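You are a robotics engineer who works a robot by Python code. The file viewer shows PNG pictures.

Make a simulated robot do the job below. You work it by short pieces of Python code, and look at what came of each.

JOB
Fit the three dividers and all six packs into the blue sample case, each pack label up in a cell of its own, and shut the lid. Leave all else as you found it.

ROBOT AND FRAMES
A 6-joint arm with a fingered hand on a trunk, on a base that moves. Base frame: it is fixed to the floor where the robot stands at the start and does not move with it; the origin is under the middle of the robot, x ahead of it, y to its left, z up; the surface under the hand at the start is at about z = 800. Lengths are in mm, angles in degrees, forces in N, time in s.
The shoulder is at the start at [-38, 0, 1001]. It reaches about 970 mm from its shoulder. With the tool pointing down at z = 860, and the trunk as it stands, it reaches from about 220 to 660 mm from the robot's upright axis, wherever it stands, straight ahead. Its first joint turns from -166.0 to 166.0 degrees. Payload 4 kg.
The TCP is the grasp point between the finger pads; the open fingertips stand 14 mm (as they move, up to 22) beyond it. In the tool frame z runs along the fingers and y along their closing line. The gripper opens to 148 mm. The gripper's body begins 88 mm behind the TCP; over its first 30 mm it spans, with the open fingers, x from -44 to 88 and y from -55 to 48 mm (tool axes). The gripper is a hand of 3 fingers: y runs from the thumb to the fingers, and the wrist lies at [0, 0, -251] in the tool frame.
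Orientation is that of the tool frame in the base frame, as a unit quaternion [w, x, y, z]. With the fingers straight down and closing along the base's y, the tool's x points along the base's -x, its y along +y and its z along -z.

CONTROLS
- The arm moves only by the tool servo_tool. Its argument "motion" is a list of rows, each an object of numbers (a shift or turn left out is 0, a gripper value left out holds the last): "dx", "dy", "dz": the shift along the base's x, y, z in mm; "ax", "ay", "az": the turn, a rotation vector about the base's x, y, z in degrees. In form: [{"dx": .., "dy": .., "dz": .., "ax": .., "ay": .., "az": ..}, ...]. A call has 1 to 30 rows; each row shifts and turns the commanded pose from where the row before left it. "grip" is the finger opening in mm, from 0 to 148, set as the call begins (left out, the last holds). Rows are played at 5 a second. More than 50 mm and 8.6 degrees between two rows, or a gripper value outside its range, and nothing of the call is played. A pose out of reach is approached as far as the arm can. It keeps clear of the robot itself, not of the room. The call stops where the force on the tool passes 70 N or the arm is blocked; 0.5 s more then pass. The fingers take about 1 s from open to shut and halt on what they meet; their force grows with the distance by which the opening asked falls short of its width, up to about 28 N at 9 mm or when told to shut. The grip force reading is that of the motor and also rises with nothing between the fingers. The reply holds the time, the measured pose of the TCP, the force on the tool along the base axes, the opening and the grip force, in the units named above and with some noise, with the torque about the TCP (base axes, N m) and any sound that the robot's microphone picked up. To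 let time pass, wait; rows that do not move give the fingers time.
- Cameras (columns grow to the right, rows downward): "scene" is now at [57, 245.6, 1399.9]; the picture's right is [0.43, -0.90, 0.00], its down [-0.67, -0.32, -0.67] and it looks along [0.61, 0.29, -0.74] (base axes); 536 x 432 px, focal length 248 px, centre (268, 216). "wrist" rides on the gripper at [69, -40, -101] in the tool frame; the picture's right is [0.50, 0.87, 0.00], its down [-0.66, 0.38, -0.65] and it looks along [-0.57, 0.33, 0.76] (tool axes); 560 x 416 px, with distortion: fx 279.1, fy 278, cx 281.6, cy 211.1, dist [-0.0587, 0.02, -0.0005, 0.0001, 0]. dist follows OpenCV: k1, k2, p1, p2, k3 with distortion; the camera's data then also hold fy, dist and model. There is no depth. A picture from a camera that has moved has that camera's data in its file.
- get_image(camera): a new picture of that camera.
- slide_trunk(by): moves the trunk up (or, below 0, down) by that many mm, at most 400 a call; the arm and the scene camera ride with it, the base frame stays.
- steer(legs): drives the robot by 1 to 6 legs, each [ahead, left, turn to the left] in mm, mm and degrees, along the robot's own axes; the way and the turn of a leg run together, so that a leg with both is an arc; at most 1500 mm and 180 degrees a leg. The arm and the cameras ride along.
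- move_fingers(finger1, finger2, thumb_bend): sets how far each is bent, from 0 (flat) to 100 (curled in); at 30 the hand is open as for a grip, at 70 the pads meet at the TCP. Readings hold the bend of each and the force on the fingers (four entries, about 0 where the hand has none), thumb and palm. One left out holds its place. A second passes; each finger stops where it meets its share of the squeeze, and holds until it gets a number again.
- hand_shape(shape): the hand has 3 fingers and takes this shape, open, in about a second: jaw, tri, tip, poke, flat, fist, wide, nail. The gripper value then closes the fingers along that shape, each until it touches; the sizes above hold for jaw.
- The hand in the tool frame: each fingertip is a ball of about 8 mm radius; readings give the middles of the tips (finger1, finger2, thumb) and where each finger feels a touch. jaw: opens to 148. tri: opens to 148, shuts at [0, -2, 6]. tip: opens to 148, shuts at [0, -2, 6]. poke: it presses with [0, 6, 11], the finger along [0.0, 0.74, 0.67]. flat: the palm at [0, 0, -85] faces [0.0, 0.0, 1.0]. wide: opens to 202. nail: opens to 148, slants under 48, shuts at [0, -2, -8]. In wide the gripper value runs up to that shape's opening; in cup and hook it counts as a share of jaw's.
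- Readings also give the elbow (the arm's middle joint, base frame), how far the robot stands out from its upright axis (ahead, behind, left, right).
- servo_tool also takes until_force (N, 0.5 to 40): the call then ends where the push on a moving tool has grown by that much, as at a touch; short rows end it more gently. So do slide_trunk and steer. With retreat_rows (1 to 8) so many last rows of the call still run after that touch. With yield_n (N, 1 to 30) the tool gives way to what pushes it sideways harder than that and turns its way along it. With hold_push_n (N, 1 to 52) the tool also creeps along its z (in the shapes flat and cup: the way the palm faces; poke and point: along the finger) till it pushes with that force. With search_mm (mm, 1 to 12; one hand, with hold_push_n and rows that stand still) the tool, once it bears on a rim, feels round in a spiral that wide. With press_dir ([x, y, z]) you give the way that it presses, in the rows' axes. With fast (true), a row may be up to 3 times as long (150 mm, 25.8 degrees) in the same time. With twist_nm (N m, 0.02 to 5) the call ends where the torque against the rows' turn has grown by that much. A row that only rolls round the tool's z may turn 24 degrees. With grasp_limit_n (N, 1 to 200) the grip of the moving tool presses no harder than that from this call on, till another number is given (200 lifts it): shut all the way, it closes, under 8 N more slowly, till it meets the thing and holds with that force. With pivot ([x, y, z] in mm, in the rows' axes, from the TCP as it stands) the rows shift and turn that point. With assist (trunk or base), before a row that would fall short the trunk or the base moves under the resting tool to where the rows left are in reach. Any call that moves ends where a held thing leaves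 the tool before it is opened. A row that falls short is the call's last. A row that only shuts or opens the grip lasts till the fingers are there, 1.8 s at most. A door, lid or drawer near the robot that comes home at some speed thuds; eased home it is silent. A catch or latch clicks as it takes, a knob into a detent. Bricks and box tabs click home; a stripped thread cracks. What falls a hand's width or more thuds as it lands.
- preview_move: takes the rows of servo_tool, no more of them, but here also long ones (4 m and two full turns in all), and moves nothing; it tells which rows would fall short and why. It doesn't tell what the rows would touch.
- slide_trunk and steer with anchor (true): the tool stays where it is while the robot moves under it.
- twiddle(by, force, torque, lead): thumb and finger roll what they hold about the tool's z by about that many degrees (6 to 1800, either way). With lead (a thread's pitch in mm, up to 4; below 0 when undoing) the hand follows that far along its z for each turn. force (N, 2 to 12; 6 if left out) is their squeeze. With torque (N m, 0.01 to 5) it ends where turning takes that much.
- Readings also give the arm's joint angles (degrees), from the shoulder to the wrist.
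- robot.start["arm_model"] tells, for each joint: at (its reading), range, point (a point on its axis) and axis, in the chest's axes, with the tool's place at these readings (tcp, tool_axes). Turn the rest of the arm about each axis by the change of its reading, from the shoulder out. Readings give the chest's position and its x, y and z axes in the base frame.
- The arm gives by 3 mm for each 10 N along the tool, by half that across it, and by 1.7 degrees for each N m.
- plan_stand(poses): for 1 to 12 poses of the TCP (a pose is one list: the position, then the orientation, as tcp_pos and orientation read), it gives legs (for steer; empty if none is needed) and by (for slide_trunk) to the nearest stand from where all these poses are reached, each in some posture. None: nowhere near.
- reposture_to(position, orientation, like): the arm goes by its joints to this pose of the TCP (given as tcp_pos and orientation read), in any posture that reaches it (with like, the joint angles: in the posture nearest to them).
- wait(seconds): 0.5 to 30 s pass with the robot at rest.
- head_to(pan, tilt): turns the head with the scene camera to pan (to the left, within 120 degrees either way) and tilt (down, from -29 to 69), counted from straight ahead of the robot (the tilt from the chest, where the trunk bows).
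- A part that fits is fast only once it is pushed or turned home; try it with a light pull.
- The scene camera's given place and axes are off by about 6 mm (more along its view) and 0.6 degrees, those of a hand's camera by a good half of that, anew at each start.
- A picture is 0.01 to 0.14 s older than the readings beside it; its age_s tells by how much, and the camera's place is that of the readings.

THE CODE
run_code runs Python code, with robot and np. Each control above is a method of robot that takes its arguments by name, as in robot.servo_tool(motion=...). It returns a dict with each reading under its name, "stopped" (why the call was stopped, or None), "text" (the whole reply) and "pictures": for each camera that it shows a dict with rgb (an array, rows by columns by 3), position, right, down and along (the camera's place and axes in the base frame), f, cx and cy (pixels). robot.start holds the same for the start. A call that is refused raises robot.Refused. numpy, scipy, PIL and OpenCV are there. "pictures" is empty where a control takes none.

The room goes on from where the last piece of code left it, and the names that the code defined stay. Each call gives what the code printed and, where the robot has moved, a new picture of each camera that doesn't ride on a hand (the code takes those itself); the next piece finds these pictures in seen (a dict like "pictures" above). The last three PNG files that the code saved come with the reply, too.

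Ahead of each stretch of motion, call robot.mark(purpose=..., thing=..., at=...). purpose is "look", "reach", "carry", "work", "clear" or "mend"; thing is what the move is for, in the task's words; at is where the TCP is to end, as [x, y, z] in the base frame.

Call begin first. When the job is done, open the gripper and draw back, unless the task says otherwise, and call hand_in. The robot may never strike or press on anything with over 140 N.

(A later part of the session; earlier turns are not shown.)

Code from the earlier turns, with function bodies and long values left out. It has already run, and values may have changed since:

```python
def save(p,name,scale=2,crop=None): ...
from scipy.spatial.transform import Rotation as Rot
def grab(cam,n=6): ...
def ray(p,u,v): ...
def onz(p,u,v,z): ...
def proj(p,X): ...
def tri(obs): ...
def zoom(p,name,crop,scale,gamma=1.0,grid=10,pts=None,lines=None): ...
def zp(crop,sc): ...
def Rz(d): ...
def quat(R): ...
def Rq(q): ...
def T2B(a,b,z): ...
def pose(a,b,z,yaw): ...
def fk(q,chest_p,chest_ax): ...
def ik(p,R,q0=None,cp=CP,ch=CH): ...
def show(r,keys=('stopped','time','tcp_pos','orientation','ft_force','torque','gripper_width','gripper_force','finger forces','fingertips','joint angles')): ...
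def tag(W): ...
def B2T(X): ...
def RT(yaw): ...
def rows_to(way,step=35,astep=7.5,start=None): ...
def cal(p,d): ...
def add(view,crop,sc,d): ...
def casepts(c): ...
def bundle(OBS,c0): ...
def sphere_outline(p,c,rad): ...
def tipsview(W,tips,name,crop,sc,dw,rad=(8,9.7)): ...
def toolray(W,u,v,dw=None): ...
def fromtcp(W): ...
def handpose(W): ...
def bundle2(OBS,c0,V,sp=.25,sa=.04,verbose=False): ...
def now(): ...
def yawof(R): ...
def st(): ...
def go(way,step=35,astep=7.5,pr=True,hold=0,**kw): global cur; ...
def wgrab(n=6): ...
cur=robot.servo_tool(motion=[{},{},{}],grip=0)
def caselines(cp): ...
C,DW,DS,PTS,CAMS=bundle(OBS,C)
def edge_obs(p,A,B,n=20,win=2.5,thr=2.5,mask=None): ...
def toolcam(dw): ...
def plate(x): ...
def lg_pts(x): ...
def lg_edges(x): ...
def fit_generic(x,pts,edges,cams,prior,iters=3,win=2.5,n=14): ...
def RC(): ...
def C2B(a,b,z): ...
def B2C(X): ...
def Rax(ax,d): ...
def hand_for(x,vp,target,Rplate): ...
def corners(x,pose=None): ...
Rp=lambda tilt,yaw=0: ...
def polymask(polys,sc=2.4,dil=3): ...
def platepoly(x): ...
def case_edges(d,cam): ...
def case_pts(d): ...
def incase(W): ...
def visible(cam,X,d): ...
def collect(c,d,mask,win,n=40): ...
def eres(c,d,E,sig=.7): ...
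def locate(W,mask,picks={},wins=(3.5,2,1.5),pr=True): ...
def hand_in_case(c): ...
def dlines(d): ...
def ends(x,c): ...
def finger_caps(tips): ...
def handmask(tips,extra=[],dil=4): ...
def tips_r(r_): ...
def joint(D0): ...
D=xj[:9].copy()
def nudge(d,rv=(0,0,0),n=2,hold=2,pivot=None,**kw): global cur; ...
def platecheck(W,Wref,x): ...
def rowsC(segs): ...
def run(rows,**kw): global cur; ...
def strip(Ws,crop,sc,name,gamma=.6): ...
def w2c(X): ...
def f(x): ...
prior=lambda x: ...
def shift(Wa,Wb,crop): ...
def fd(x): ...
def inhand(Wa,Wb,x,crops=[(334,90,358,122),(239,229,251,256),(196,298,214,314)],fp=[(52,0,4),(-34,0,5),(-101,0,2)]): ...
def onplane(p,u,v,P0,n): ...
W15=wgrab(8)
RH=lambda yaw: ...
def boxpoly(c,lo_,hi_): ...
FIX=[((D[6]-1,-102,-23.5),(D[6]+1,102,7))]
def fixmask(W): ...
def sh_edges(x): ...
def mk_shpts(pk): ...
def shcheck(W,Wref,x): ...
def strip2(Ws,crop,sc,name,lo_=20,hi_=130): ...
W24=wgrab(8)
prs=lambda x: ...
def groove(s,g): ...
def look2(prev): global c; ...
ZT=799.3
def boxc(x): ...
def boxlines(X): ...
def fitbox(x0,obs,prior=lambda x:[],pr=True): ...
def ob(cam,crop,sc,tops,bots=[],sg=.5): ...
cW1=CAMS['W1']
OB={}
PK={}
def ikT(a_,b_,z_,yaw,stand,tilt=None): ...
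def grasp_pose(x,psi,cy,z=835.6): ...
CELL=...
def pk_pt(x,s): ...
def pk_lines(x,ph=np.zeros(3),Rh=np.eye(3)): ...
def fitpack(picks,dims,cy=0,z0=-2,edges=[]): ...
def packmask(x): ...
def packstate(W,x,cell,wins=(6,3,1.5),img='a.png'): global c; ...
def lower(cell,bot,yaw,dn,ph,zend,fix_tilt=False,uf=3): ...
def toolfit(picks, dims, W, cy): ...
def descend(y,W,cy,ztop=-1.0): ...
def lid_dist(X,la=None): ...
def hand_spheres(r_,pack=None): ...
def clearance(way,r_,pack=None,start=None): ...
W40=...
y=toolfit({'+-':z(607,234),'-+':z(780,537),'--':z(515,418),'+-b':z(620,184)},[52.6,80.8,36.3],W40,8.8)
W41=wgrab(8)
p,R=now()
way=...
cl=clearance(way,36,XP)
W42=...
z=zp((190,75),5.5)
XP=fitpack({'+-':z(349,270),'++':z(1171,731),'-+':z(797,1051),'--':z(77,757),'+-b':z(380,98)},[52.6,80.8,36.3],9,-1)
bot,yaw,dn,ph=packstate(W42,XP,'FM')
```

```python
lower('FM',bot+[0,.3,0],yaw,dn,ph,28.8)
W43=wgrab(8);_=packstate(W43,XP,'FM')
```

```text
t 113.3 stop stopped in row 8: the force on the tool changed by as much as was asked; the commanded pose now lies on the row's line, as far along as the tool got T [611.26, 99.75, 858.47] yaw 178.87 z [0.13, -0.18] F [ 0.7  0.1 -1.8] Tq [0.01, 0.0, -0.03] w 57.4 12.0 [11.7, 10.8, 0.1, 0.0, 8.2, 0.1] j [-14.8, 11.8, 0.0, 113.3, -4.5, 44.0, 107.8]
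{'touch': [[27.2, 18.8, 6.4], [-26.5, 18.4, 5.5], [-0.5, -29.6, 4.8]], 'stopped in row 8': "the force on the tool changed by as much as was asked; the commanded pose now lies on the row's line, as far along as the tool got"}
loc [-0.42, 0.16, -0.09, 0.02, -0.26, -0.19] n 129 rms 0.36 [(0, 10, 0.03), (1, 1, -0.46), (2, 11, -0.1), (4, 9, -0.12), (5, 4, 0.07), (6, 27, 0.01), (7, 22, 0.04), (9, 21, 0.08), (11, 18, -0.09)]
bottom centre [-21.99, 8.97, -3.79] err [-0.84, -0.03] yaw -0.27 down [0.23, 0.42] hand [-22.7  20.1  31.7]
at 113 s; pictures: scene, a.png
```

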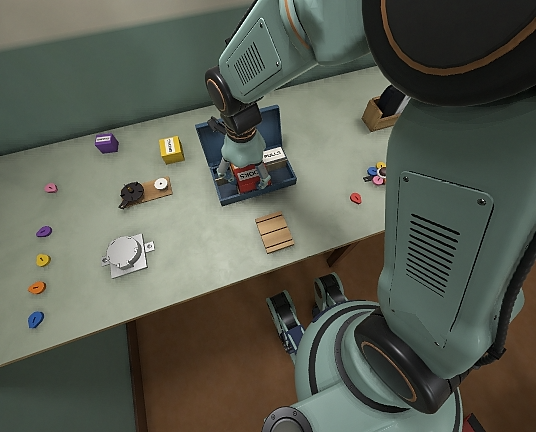

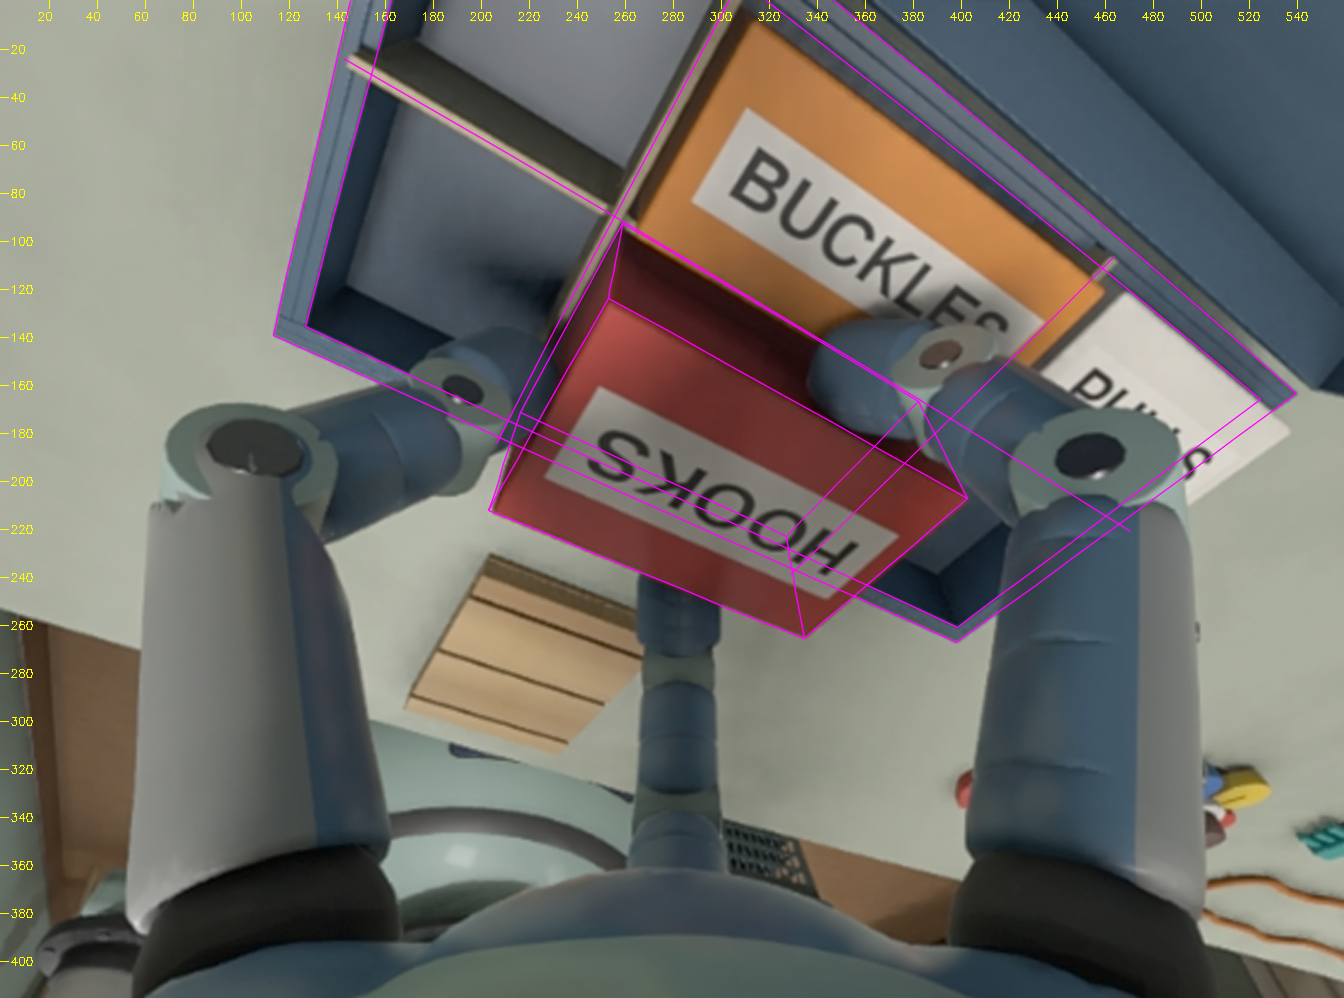

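```python
robot.mark(purpose='clear',thing='the red pack',at=C2B(-21,30,885).tolist())
run(rowsC([([.6,0,0],[0,0,0],1),([0,0,0],[0,0,0],1)]),grip=72)
W44=wgrab(8);c=locate(W44,handmask(cur['fingertips'],[packmask(XP)])|fixmask(W44),wins=(6,3,1.5))
def seated(cell,dims):
    a_,b_=CELL[cell];return [[(a_+sa*dims[0]/2,b_+sb*dims[1]/2,12.7) for sa,sb in((1,1),(1,-1),(-1,-1),(-1,1),(1,1))]]
zoom(c,'a.png',(100,0,560,320),3,0.7,20,lines=seated('FM',(52.6,80.8))+seated('BM',(37,80.8))+seated('BR',(37,60.8)))
```

```text
t 114.5 stop None T [611.34, 99.7, 858.48] yaw 178.87 z [0.12, -0.18] F [ 0.3 -0.3  0.3] Tq [0.0, 0.01, 0.02] w 72.6 0.1 [0.2, 0.0, 0.0, 0.0, 0.0, 0.0] j [-14.8, 11.8, 0.0, 113.3, -4.5, 44.0, 107.8]
loc [-0.43, 0.23, -0.11, 0.02, -0.28, -0.19] n 127 rms 0.33 [(0, 9, 0.03), (1, 2, -0.25), (2, 8, -0.12), (3, 2, -0.11), (4, 5, -0.1), (5, 7, 0.03), (6, 27, -0.01), (7, 22, 0.03), (9, 21, 0.1), (11, 18, -0.09)]
at 115 s; pictures: scene, a.png
```

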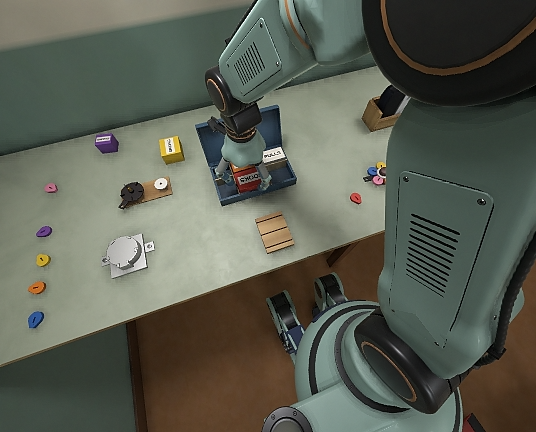

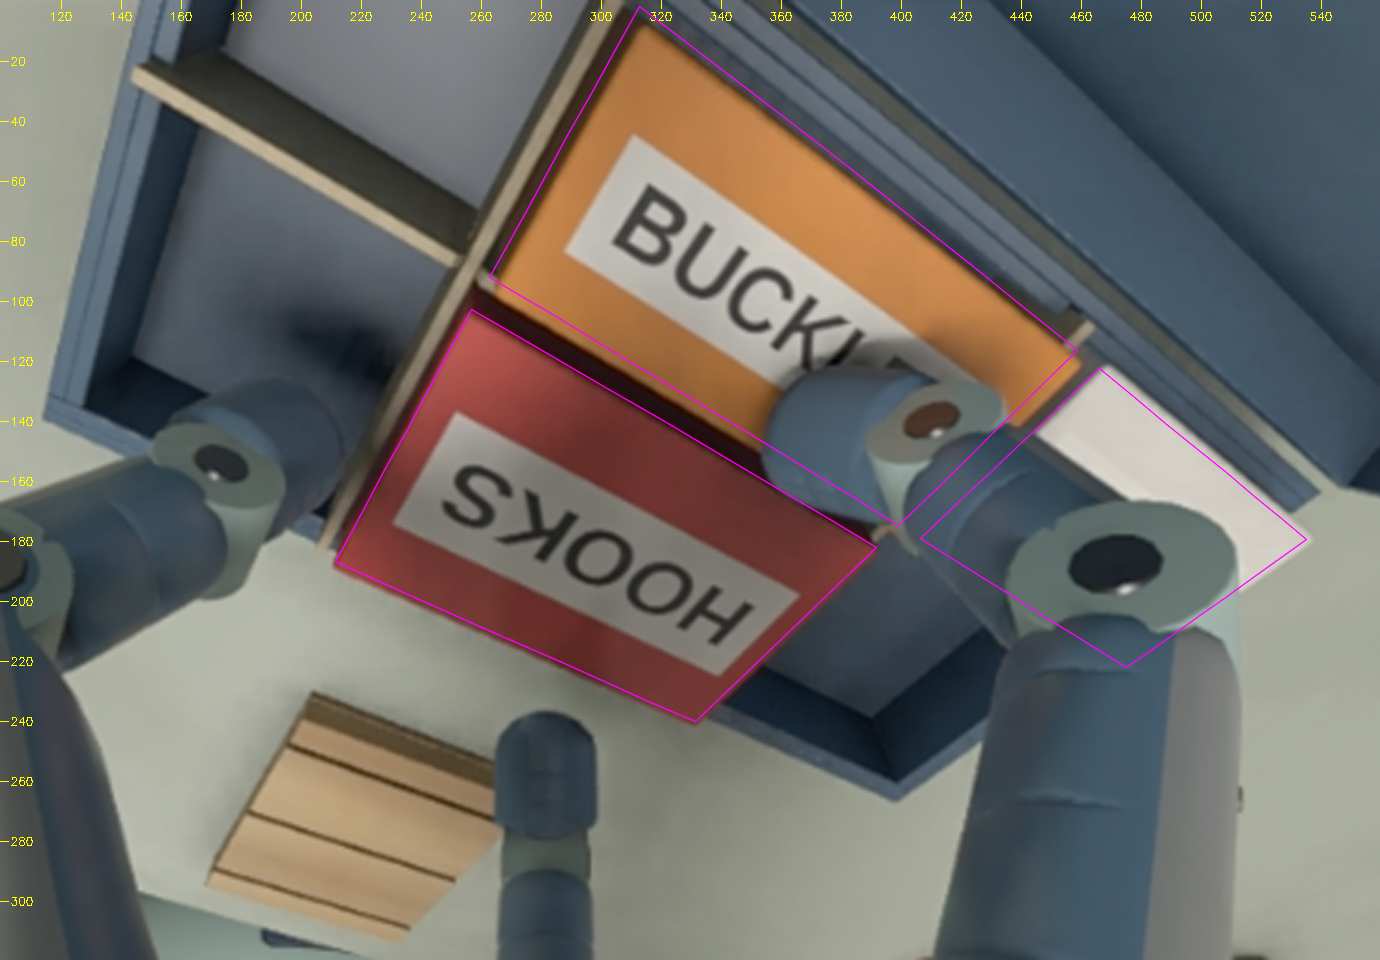

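```python
FIX.append(((-48,-32,-23),(6,50,13)))
z=zp((0,0),2.4)
c3,c24,c15=CAMS['W3'],cal(W24,DW),cal(W15,DW)
X,e=tri([(c3,*z(1126,378)),(c24,*z(1071,392)),(c15,*z(190,95))]);print('led1',B2T(X),e)
X,e=tri([(c3,*z(1174,321)),(c24,*z(1119,329)),(c15,*z(201,180))]);print('led2',B2T(X),e)
print('table edge',[B2T(onz(c15,*z(*q),ZT)) for q in((590,0),(425,410))],[B2T(onz(cal(W42,DW),*z(*q),ZT)) for q in((0,555),(1344,955))])
print('wall',[B2T(onz(cal(W40,DW),*z(*q),ZT)) for q in((1215,0),(1105,355),(900,935))],[B2T(onz(cW1,*z(*q),ZT)) for q in((0,472),(630,693),(980,808))])
ST2=(270,260,23.9)
for k,(a_,b_,yw) in{'yellow':(798,266,-95),'green':(850,55,-90),'purple':(888,436,-101),'FR':(609,5,-2),'FR2':(609,20,-182),'BL':(655,155,-92)}.items():
    for z_ in(836,900,985):
        q,e=ikT(a_,b_,z_,yw,ST2);print(k,z_,q,round(e,1))
```

```text
led1 [242.3  49.8 663. ] [np.float64(0.3741222796067668), np.float64(1.1035519795454554), np.float64(1.844028382041672)]
led2 [246.2  14.5 658.9] [np.float64(0.4279140444742484), np.float64(1.3351172833222644), np.float64(1.906747565566963)]
table edge [array([381.2, 166. , 799.3]), array([377.8,  53.6, 799.3])] [array([388.8, 292.4, 799.3]), array([ 352. , -754.6,  799.3])]
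wall [array([947.3, -42.7, 799.3]), array([ 946. , -128. ,  799.3]), array([ 927.3, -665.6,  799.3])] [array([ 944. , -134.1,  799.3]), array([960.2, 301.3, 799.3]), array([975.2, 709.6, 799.3])]
yellow 836 [-1.7 28.  88.  -0.4 52.7  5.9] 0.0
yellow 900 [-1.8 23.4 84.6 -0.4 60.7  5.8] 0.0
yellow 985 [-1.8 19.3 76.8 -0.4 72.5  5.8] 0.0
green 836 [ 18.1  41.8  62.3   3.8  65.2 -20.5] 0.0
green 900 [ 18.5  38.5  57.9   3.7  73.  -20.4] 0.0
green 985 [ 19.   36.9  46.7   3.7  85.6 -20.1] 0.0
purple 836 [-16.8  47.5  50.8  -3.4  70.8  27.5] 0.0
purple 900 [-17.2  45.   45.2  -3.4  79.   27.4] 0.0
purple 985 [-17.6  46.7  27.7  -3.4  94.8  26.9] 0.0
FR 836 [  34.9   16.5  112.8    9.7   41.9 -130.7] 0.0
FR 900 [  35.9   10.5  109.4    8.5   51.2 -129.8] 0.0
FR 985 [  37.2    4.8  102.2    7.6   64.2 -129.1] 0.0
FR2 836 [ 33.2  15.3 114.5   9.4  41.1  51.1] 0.0
FR2 900 [ 34.2   9.2 111.1   8.2  50.6  52. ] 0.0
FR2 985 [ 35.5   3.4 103.9   7.3  63.7  52.6] 0.0
BL 836 [ 13.8  12.6 116.7   4.2  39.8 -15.8] 0.0
BL 900 [ 14.2   6.3 113.3   3.6  49.5 -15.4] 0.0
BL 985 [ 14.8   0.2 106.1   3.2  62.8 -15.1] 0.0
at 115 s; pictures: none, as the robot has not moved
```

```python
p,R=now()
way=[(p+[0,0,15],R,15),(p+T2B(-3,5,42),RT(-172),27)]
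d=Rz(23.9)@[51,262,0]
print(clearance(way+[(way[-1][0]+d,way[-1][1])],44))
go(way)
gp=grasp_pose(PK['yellow'],PK['yellow'][2]-90,0,836.6)
robot.mark(purpose='reach',thing='the yellow pack (side-step to the left-hand packs)',at=gp[0].tolist())
cur=robot.steer(legs=[[51,262,0]]);st();print(cur['robot x, y, heading'],B2T([*cur['robot x, y, heading'][:2],0]),cur['stands out'])
S9=grab('scene',12)
cS9=cal(S9,DS)
zoom(cS9,'a.png',(150,40,430,260),4.5,0.8,20,lines=caselines(casepts(C))+boxlines(boxc(PK['yellow']))+boxlines(boxc(PK['purple'])))
```

```text
[40.8, 50.0, 35.8]
t 115.5 stop None T [606.96, 105.42, 900.75] yaw -171.71 z [-0.07, 0.04] F [ 0.5  0.4 -0.4] Tq [0.01, -0.0, -0.01] w 72.1 0.1 [0.0, 0.0, 0.0, 0.1, 0.0, 0.1] j [-15.8, 7.9, 0.0, 111.1, -4.0, 50.2, 98.7]
t 118.5 stop None T [663.67, 366.51, 900.27] yaw -171.95 z [-0.21, 0.07] F [ 0.4 -0.5  0.1] Tq [-0.01, -0.04, -0.01] w 72.1 0.1 [0.0, 0.0, 0.1, 0.0, 0.0, 0.0] j [-15.8, 8.0, 0.0, 111.0, -3.9, 50.3, 98.8]
[131.9, 353.3, 24.0] [268.9 264.5   0. ] [482.0, 316.0, 347.0, 260.0]
at 118 s; pictures: scene, a.png
```

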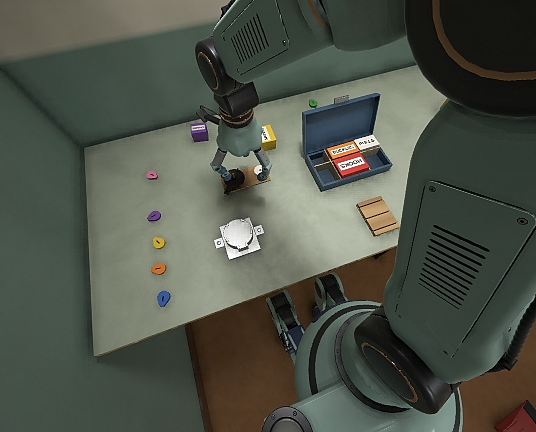

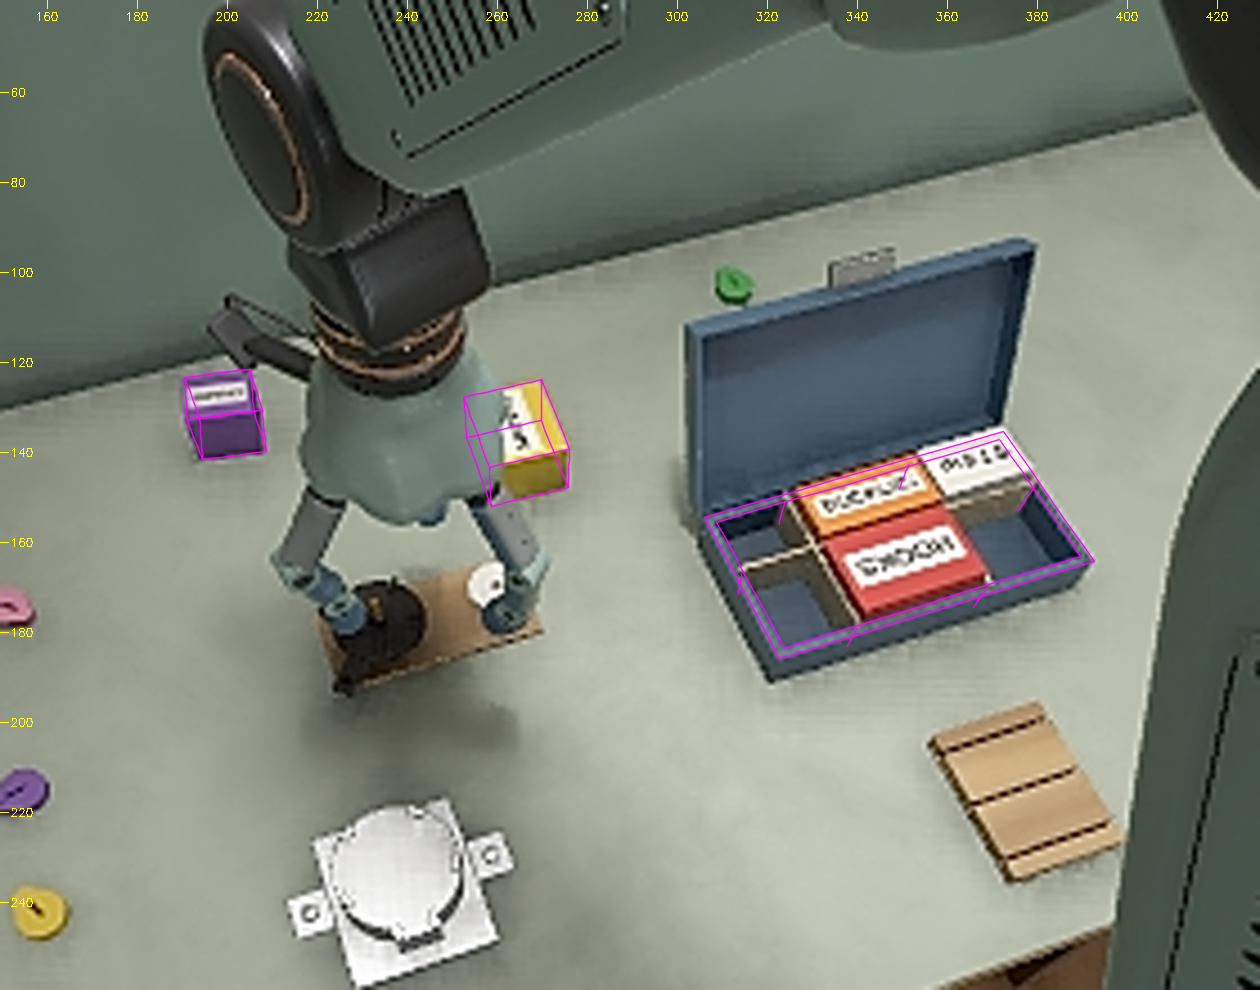

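```python
gp=grasp_pose(PK['yellow'],PK['yellow'][2]-90,-0.5,836.6)
way=[(gp[0]+T2B(-10,10,52),RT(-100)),(gp[0]+[0,0,36],gp[1],15)]
print(clearance(way,49))
go(way,astep=8.3,grip=82,hold=1)
W45=wgrab(8)
zoom(cal(W45,DW),'a.png',(0,0,560,416),2.4,0.7,20,lines=boxlines(boxc(PK['yellow'])))
```

```text
[39.9, 53.2]
t 120.9 stop None T [798.6, 267.42, 871.51] yaw -95.01 z [0.07, 0.02] F [ 0.8 -1.1  0.7] Tq [-0.01, 0.04, -0.01] w 81.4 0.0 [0.0, 0.1, 0.0, 0.0, 0.0, 0.0] j [-1.5, 25.8, 0.0, 85.4, -0.3, 57.3, 5.5]
at 121 s; pictures: scene, a.png
```

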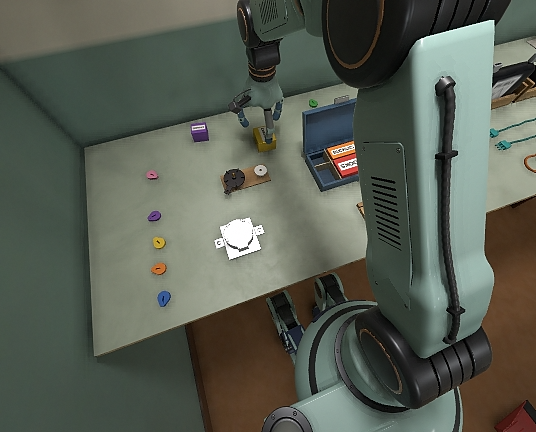

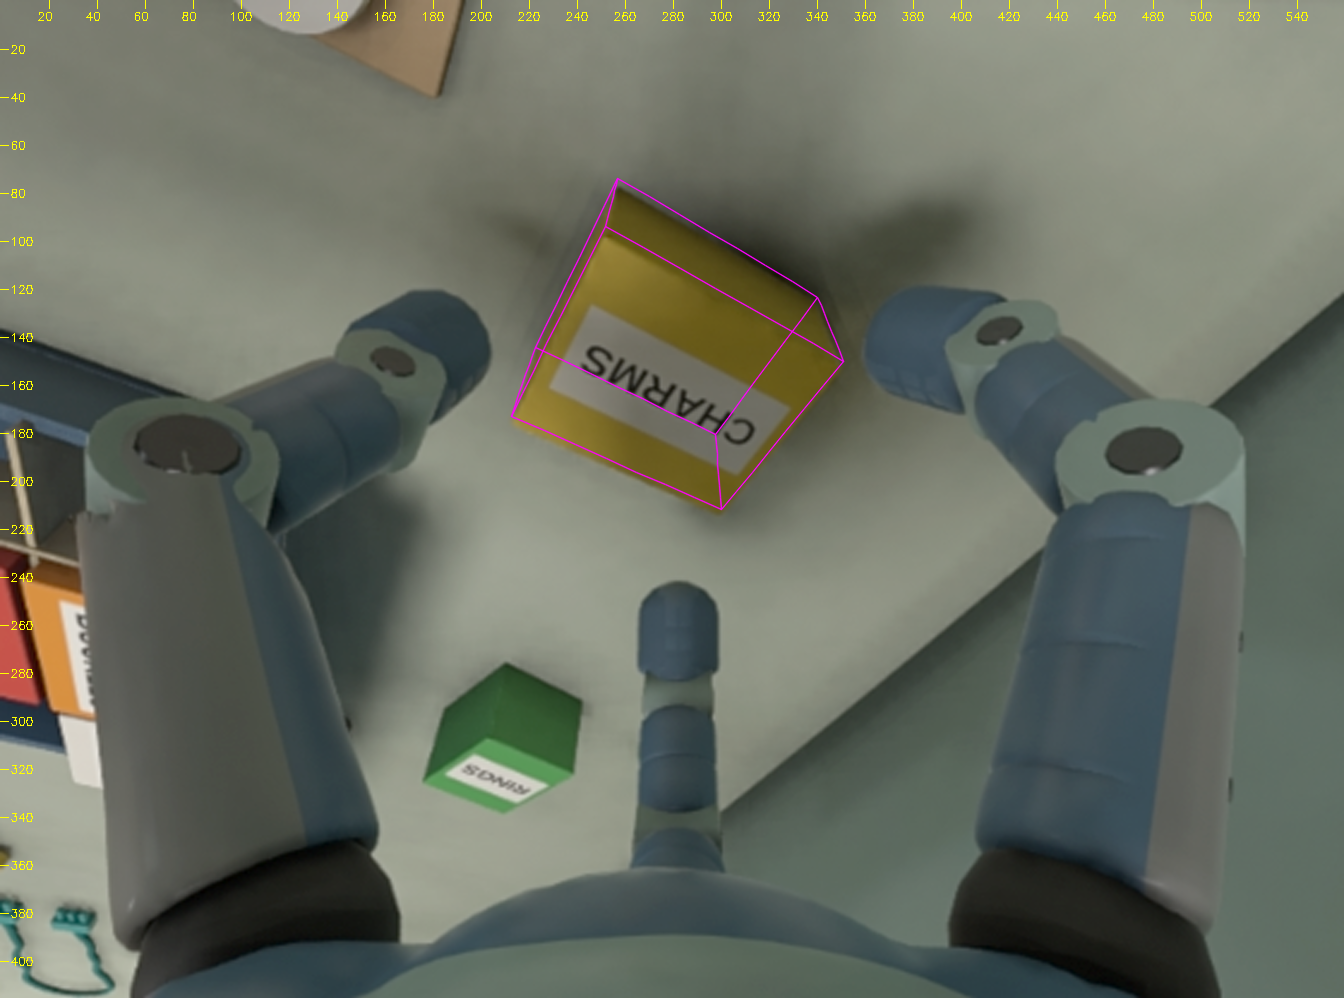

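```python
z=zp((0,0),2.4)
OB['green']=ob(cal(W45,DW),(0,0),2.4,[(493,738),(574,772),(504,814),(422,781)],[(507,662),(583,701),(444,708)])
print(B2T(onz(cal(W45,DW),*z(500,777),835.6)))
x0=B2T(onz(cal(W45,DW),*z(500,777),835.6))
PK['green']=fitbox([x0[0],x0[1],0,52.6,42.6,36.3],OB['green'],lambda x:[(x[5]-36.3)/.3])
y=toolfit({'+-':z(603,236),'-+':z(720,516),'--':z(509,421),'+-b':z(616,187),'++':z(842,366)},[52.6,60.8,36.3],W45,-.5)
descend(y,W45,-0.8,0.3)
W45b=wgrab(6)
run([{},{}],grip=0,grasp_limit_n=12);print(cur['fingertips'],cur['bend'])
W46=wgrab(8);zoom(W46,'b.png',(140,60,440,300),4,0.7,20)
zoom(cal(W45b,DW),'a.png',(100,220,300,400),5,0.7,20,lines=boxlines(boxc(PK['green'])))
```

```text
[811.2  62.  835.6]
[810.4, 60.7, -19.6, 42.3, 52.6, 36.3] rms 0.84 [np.int64(3), np.int64(0), np.int64(1), np.int64(2), np.int64(7), np.int64(4), np.int64(6)]
in tool [-2.61, -0.33, 35.15, -0.4] z0 35.9 rms 0.99
t 122.3 stop None T [799.84, 265.85, 837.2] yaw -94.54 z [0.14, 0.06] F [ 0.7 -0.1  0.3] Tq [0.06, -0.02, 0.02] w 81.4 0.0 [0.0, 0.1, 0.0, 0.0, 0.0, 0.0] j [-1.2, 28.6, 0.0, 86.9, -0.2, 53.2, 4.7]
t 123.9 stop None T [799.93, 265.85, 837.33] yaw -94.54 z [0.18, 0.06] F [0.3 0.3 0. ] Tq [-0.02, 0.03, 0.03] w 58.0 12.3 [8.6, 8.8, 0.0, 0.1, 9.4, 0.0] j [-1.2, 28.5, 0.0, 86.9, -0.2, 53.1, 4.7]
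{'mean force': [-0.15, -0.03, 0.0], 'touch': [[27.0, 19.0, 5.5], [-26.1, 18.3, 6.0], [-0.2, -30.9, 5.5]]}
[[31.4, 17.7, 5.9], [-31.9, 17.6, 7.0], [-0.4, -36.1, 6.5]] [54.0, 55.0, 54.0]
at 124 s; pictures: scene, b.png, a.png
```

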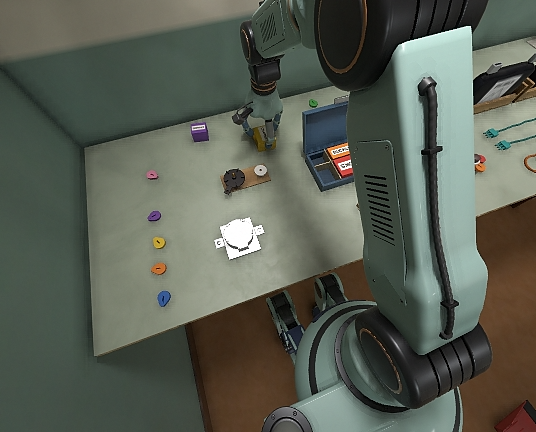

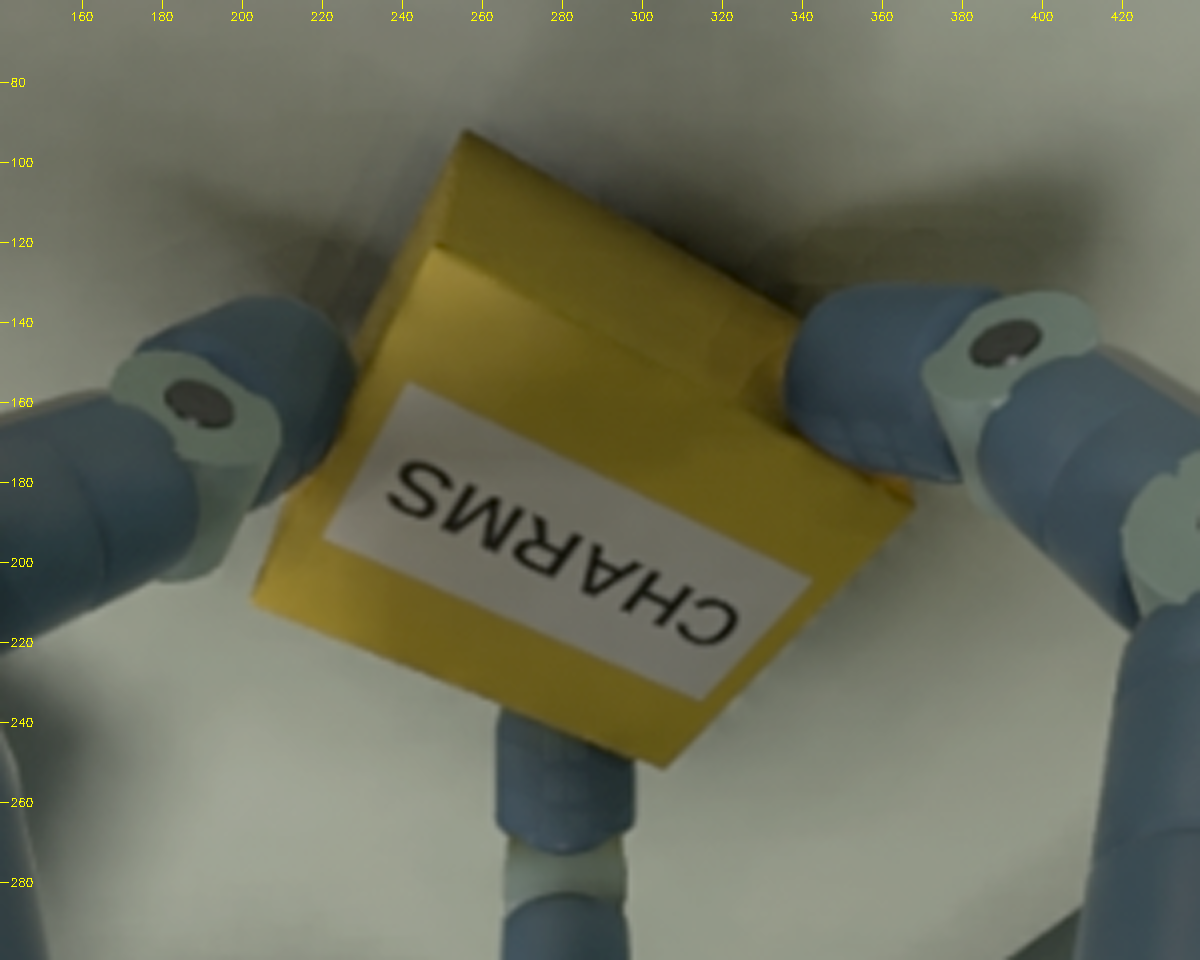

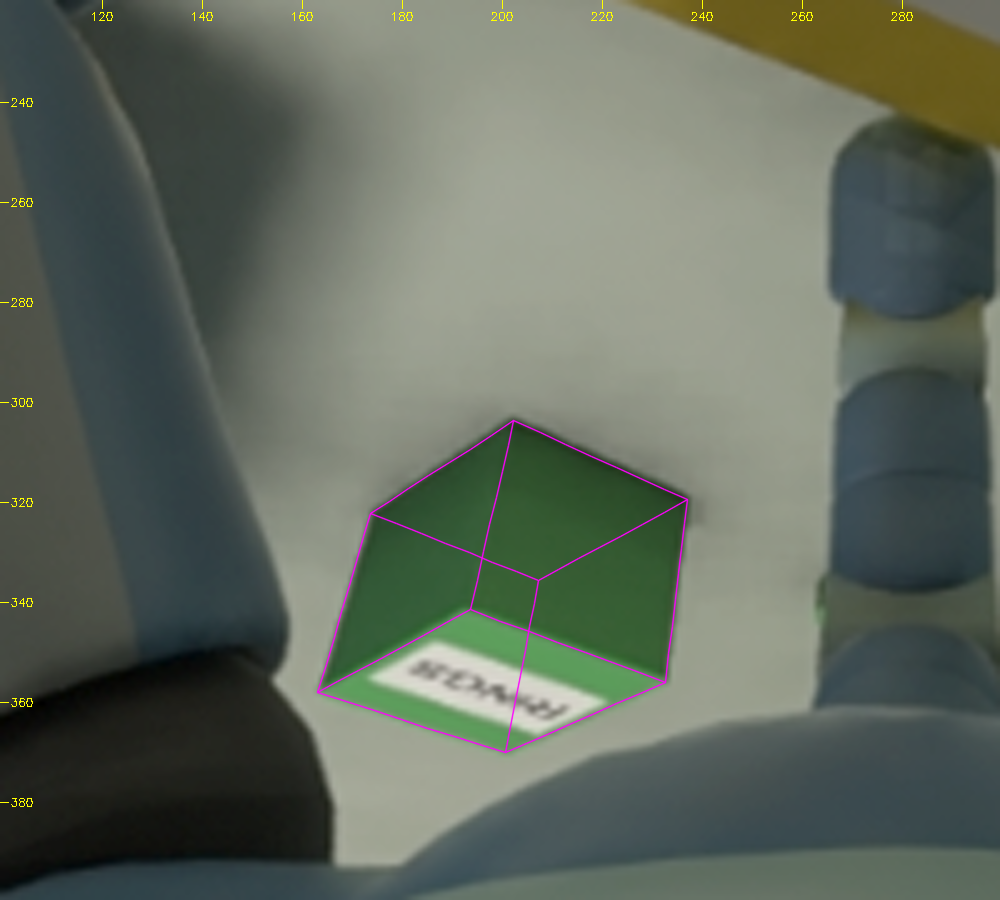

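```python
z=zp((140,60),4)
XP=fitpack({'+-':z(435,243),'++':z(917,505),'-+':z(666,770),'--':z(251,601),'+-b':z(465,129)},[52.6,60.8,36.3],0,0)
robot.mark(purpose='carry',thing='the yellow pack',at=C2B(-21,-68,857).tolist())
p,R=now()
way=[(p+[0,0,16],R,8),(p+T2B(-8,4,48),R,25),(T2B(700,275,897),RT(-85),42),(T2B(622,190,897),RT(-60),42),(C2B(-24,-48,891),RH(-4),42),(C2B(-21.15,-67.8,881),RH(0),12)]
cl=clearance(way,36,XP);print(cl)
if min(cl)>8:
    go(way,astep=8.3,hold=2)
    W47=wgrab(10)
    zoom(W47,'b.png',(190,75,410,280),5.5,0.8,10)
    print(cur['fingertips'])
```

```text
pack [0.42, 0.16, 0.92, -0.82, -0.44, -0.17, 52.47, 60.88, 36.3] sd [0.29, 0.18, 0.44, 0.32, 0.33, 0.2] rms 0.27
[47.5, 52.3, 30.4, 18.4, 40.2, 53.1]
t 128.4 stop None T [608.06, 12.18, 880.46] yaw -1.93 z [0.28, -0.13] F [-0.3 -0.5 -0.5] Tq [0.01, -0.0, -0.01] w 57.8 11.7 [9.4, 9.1, 0.0, 0.0, 9.0, 0.1] j [35.0, 12.2, 0.0, 110.7, 8.8, 47.9, -129.5]
{'mean force': [0.15, 0.15, -0.77], 'touch': [[27.1, 18.0, 6.5], [-25.8, 17.9, 6.5], [-0.1, -30.3, 5.2]]}
[[31.4, 17.7, 5.9], [-31.8, 18.1, 5.7], [-0.3, -36.0, 4.7]]
at 128 s; pictures: scene, b.png
```

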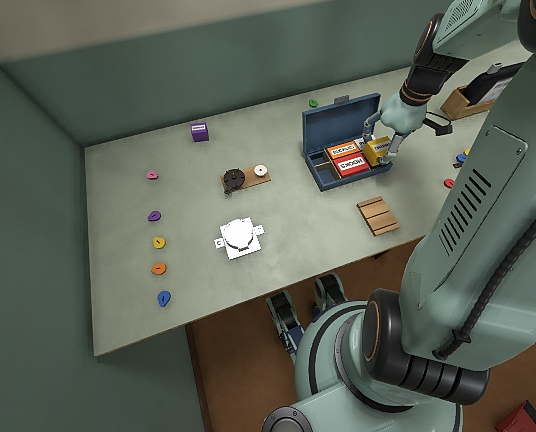

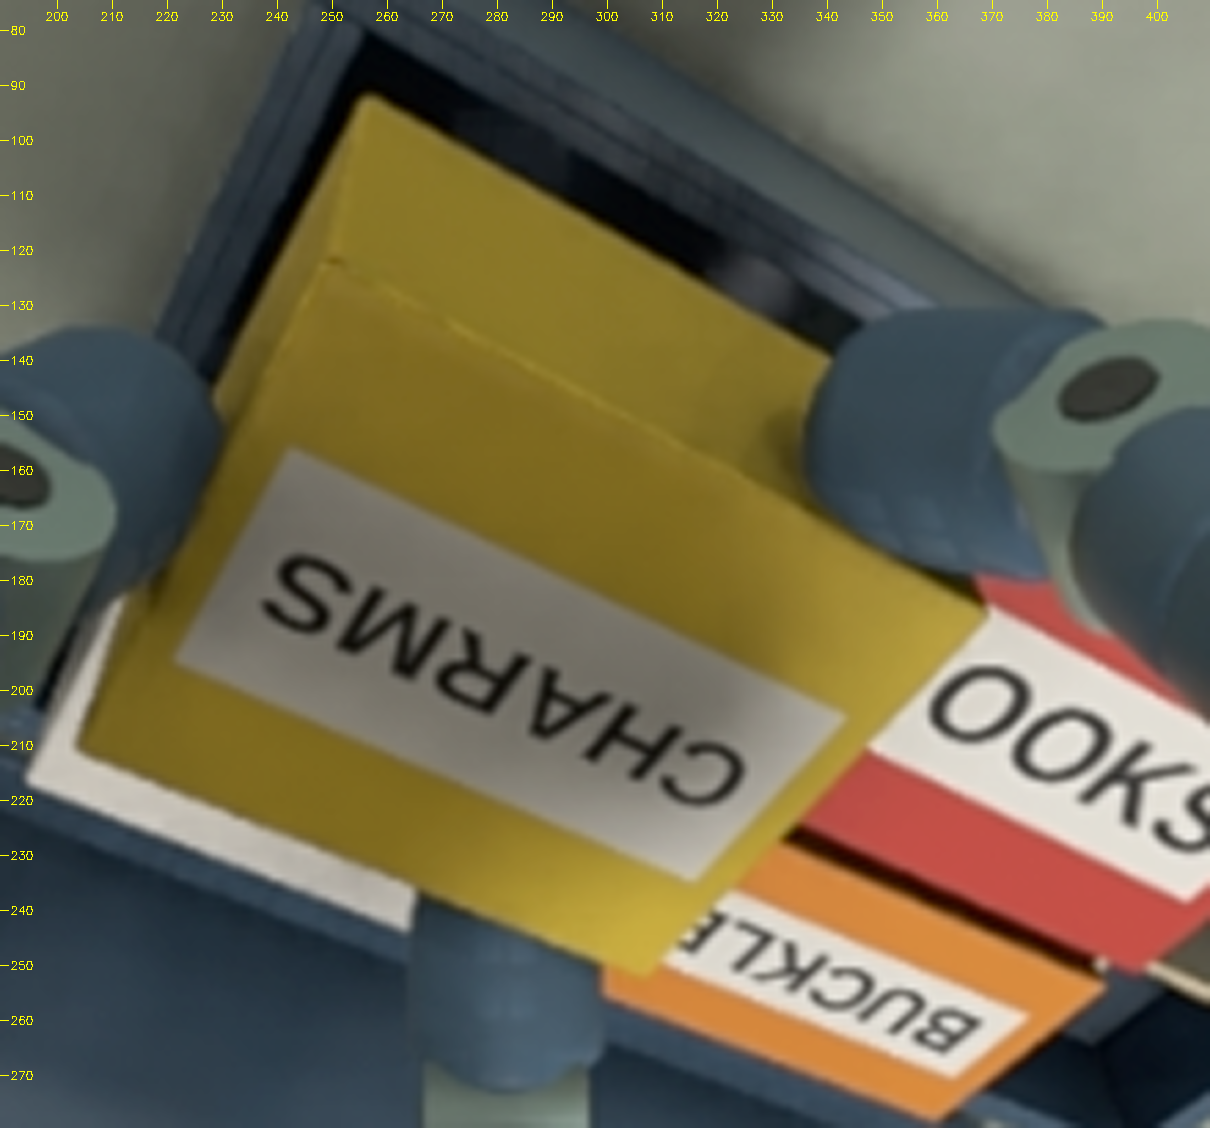

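```python
z=zp((190,75),5.5)
XP=fitpack({'+-':z(329,259),'++':z(990,615),'-+':z(645,980),'--':z(74,749),'+-b':z(367,92)},[52.6,60.8,36.3],0,0)
bot,yaw,dn,ph=packstate(W47,XP,'FR')
```

```text
pack [0.59, 0.51, 0.32, -0.31, -0.02, -0.14, 52.53, 60.77, 36.43] sd [0.29, 0.18, 0.44, 0.31, 0.33, 0.2] rms 0.57
loc [0.41, -0.6, 3.28, 0.19, -0.0, 0.01] n 38 rms 0.61 [(0, 11, -0.02), (1, 17, -0.02), (6, 4, -0.1)]
bottom centre [-21.8, -66.83, 13.64] err [-0.65, 0.32] yaw 0.20 down [0.13, 0.09] hand [-21.3 -67.4  50.4]
at 128 s; pictures: a.png
```

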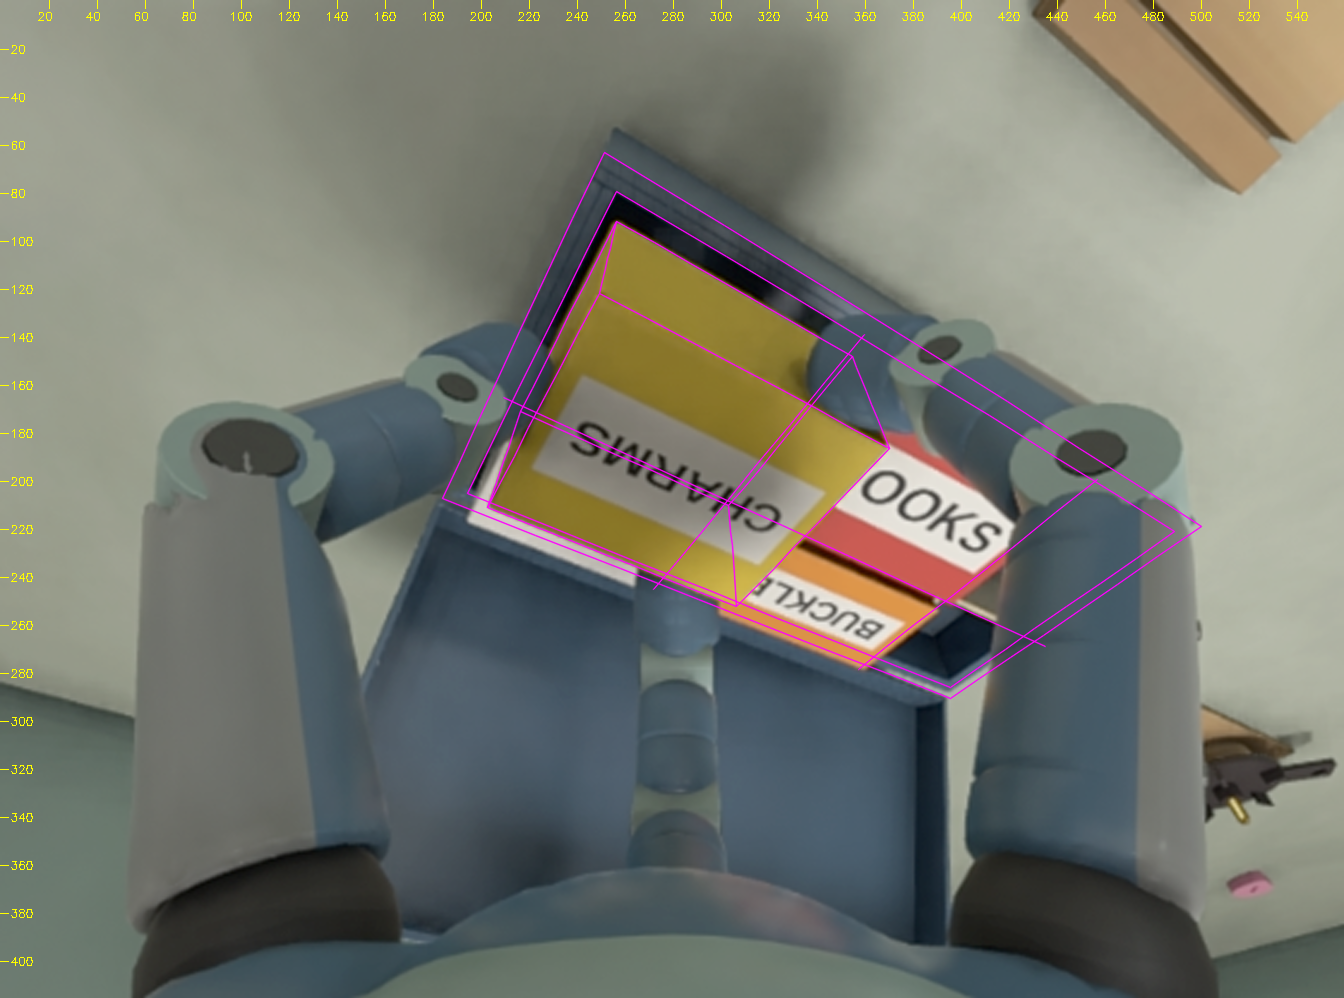

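```python
zoom(W47,'a.png',(225,45,295,115),12,0.55,10)
zoom(W47,'b.png',(355,235,425,305),12,0.55,10)
```

```text
at 128 s; pictures: a.png, b.png
```

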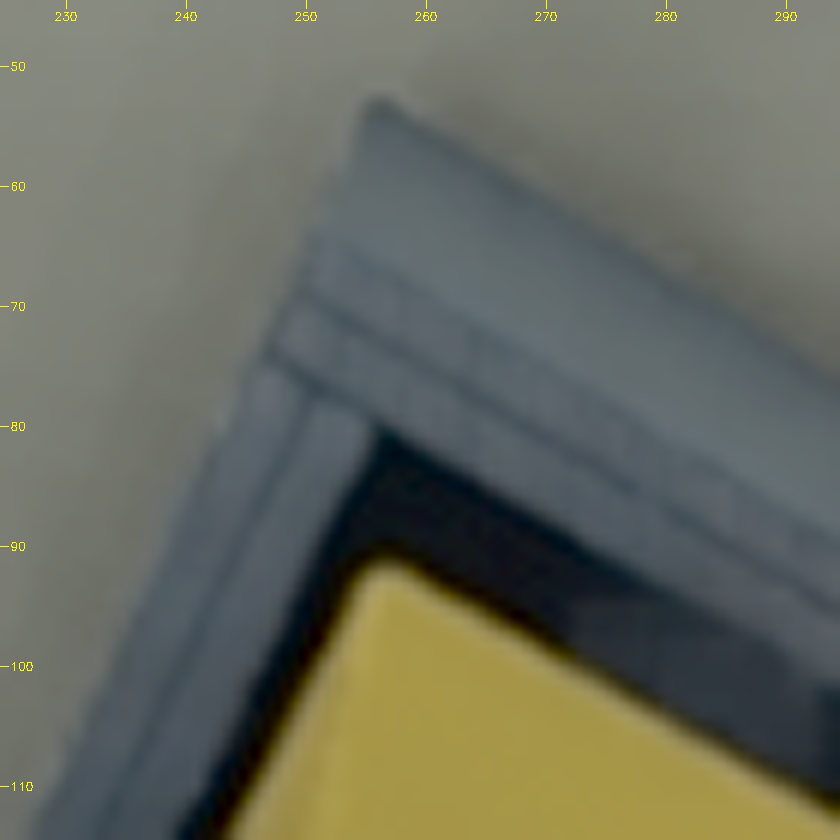

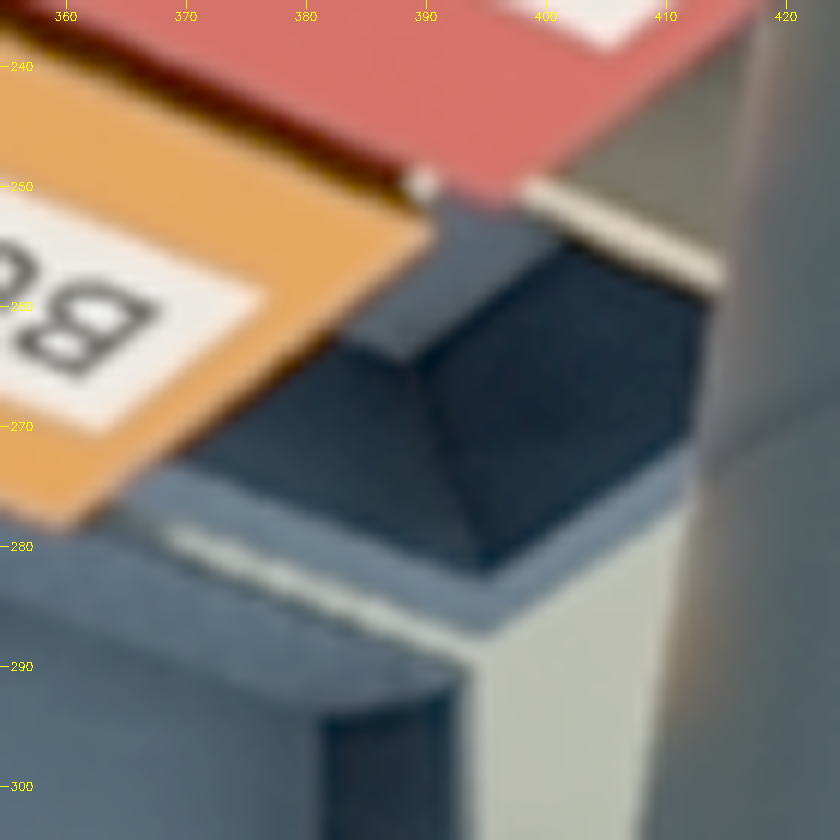

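```python
def packstate(W,x,cell,wins=(6,3,1.5),img='a.png',picks={}):
    global c
    m=handmask(cur['fingertips'],[packmask(x)],dil=3)|fixmask(W)
    c=locate(W,m,picks=picks,wins=wins);ph,Rh=hand_in_case(c)
    Q=Rh@Rot.from_rotvec(np.radians(x[3:6])).as_matrix();bot=ph+Rh@pk_pt(x,(0,0,1))
    yaw=(np.degrees(np.arctan2(Q[1,0],Q[0,0]))+45)%90-45
    print('bottom centre',np.round(bot,2).tolist(),'err',np.round(bot[:2]-CELL[cell],2).tolist(),'yaw %.2f'%yaw,'down',np.round(np.degrees(Q[:2,2]),2).tolist(),'hand',ph)
    if img: zoom(c,img,(0,0,560,416),2.4,0.7,20,lines=dlines(D)[:2]+[[(D[6],-102,6.5),(D[6],102,6.5)],[(-52,D[7],6.5),(52,D[7],6.5)],[(-52,D[8],6.5),(52,D[8],6.5)]]+pk_lines(x,ph,Rh))
    return bot,yaw,np.degrees(Q[:2,2]),ph
za=zp((225,45),12);zb_=zp((355,235),12)
bot,yaw,dn,ph=packstate(W47,XP,'FR',wins=(1.5,1.5,1.5),picks={'FRi':za(379,425),'FRo':za(318,226),'FRb':za(373,91),'BLi':zb_(484,578),'BLo':zb_(480,642),'BLf':zb_(407,366)},img='b.png')
if np.abs(bot[:2]-CELL['FR']).max()<3:
    lower('FR',bot,yaw,dn,ph,29.5)
    W48=wgrab(8);_=packstate(W48,XP,'FR',wins=(2.5,2,1.5))
```

```text
loc [0.93, 0.08, 0.8, 0.01, -0.14, 0.11] n 49 rms 0.61 [(0, 11, 0.1), (1, 17, -0.11), (8, 3, 0.1)]
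bottom centre [-22.47, -66.98, 16.22] err [-1.32, 0.17] yaw 0.04 down [0.31, 0.15] hand [-22.1 -67.6  53. ]
t 130.6 stop stopped in row 8: the force on the tool changed by as much as was asked; the commanded pose now lies on the row's line, as far along as the tool got T [609.32, 12.46, 858.08] yaw -2.18 z [0.2, -0.09] F [ 0.1 -0.4 -0.4] Tq [0.05, -0.06, 0.0] w 57.5 12.1 [9.4, 10.2, 0.0, 0.0, 9.0, 0.0] j [34.6, 14.3, 0.0, 111.7, 9.2, 44.7, -129.7]
{'touch': [[27.2, 17.9, 5.9], [-26.6, 18.1, 6.2], [-0.1, -29.6, 4.5]], 'stopped in row 8': "the force on the tool changed by as much as was asked; the commanded pose now lies on the row's line, as far along as the tool got"}
loc [0.18, 0.35, 0.18, -0.03, 0.03, -0.03] n 30 rms 0.29 [(0, 11, 0.06), (1, 13, -0.05)]
bottom centre [-21.19, -66.98, -5.45] err [-0.04, 0.17] yaw -0.01 down [0.24, 0.24] hand [-20.8 -67.6  31.3]
at 131 s; pictures: scene, b.png, a.png
```

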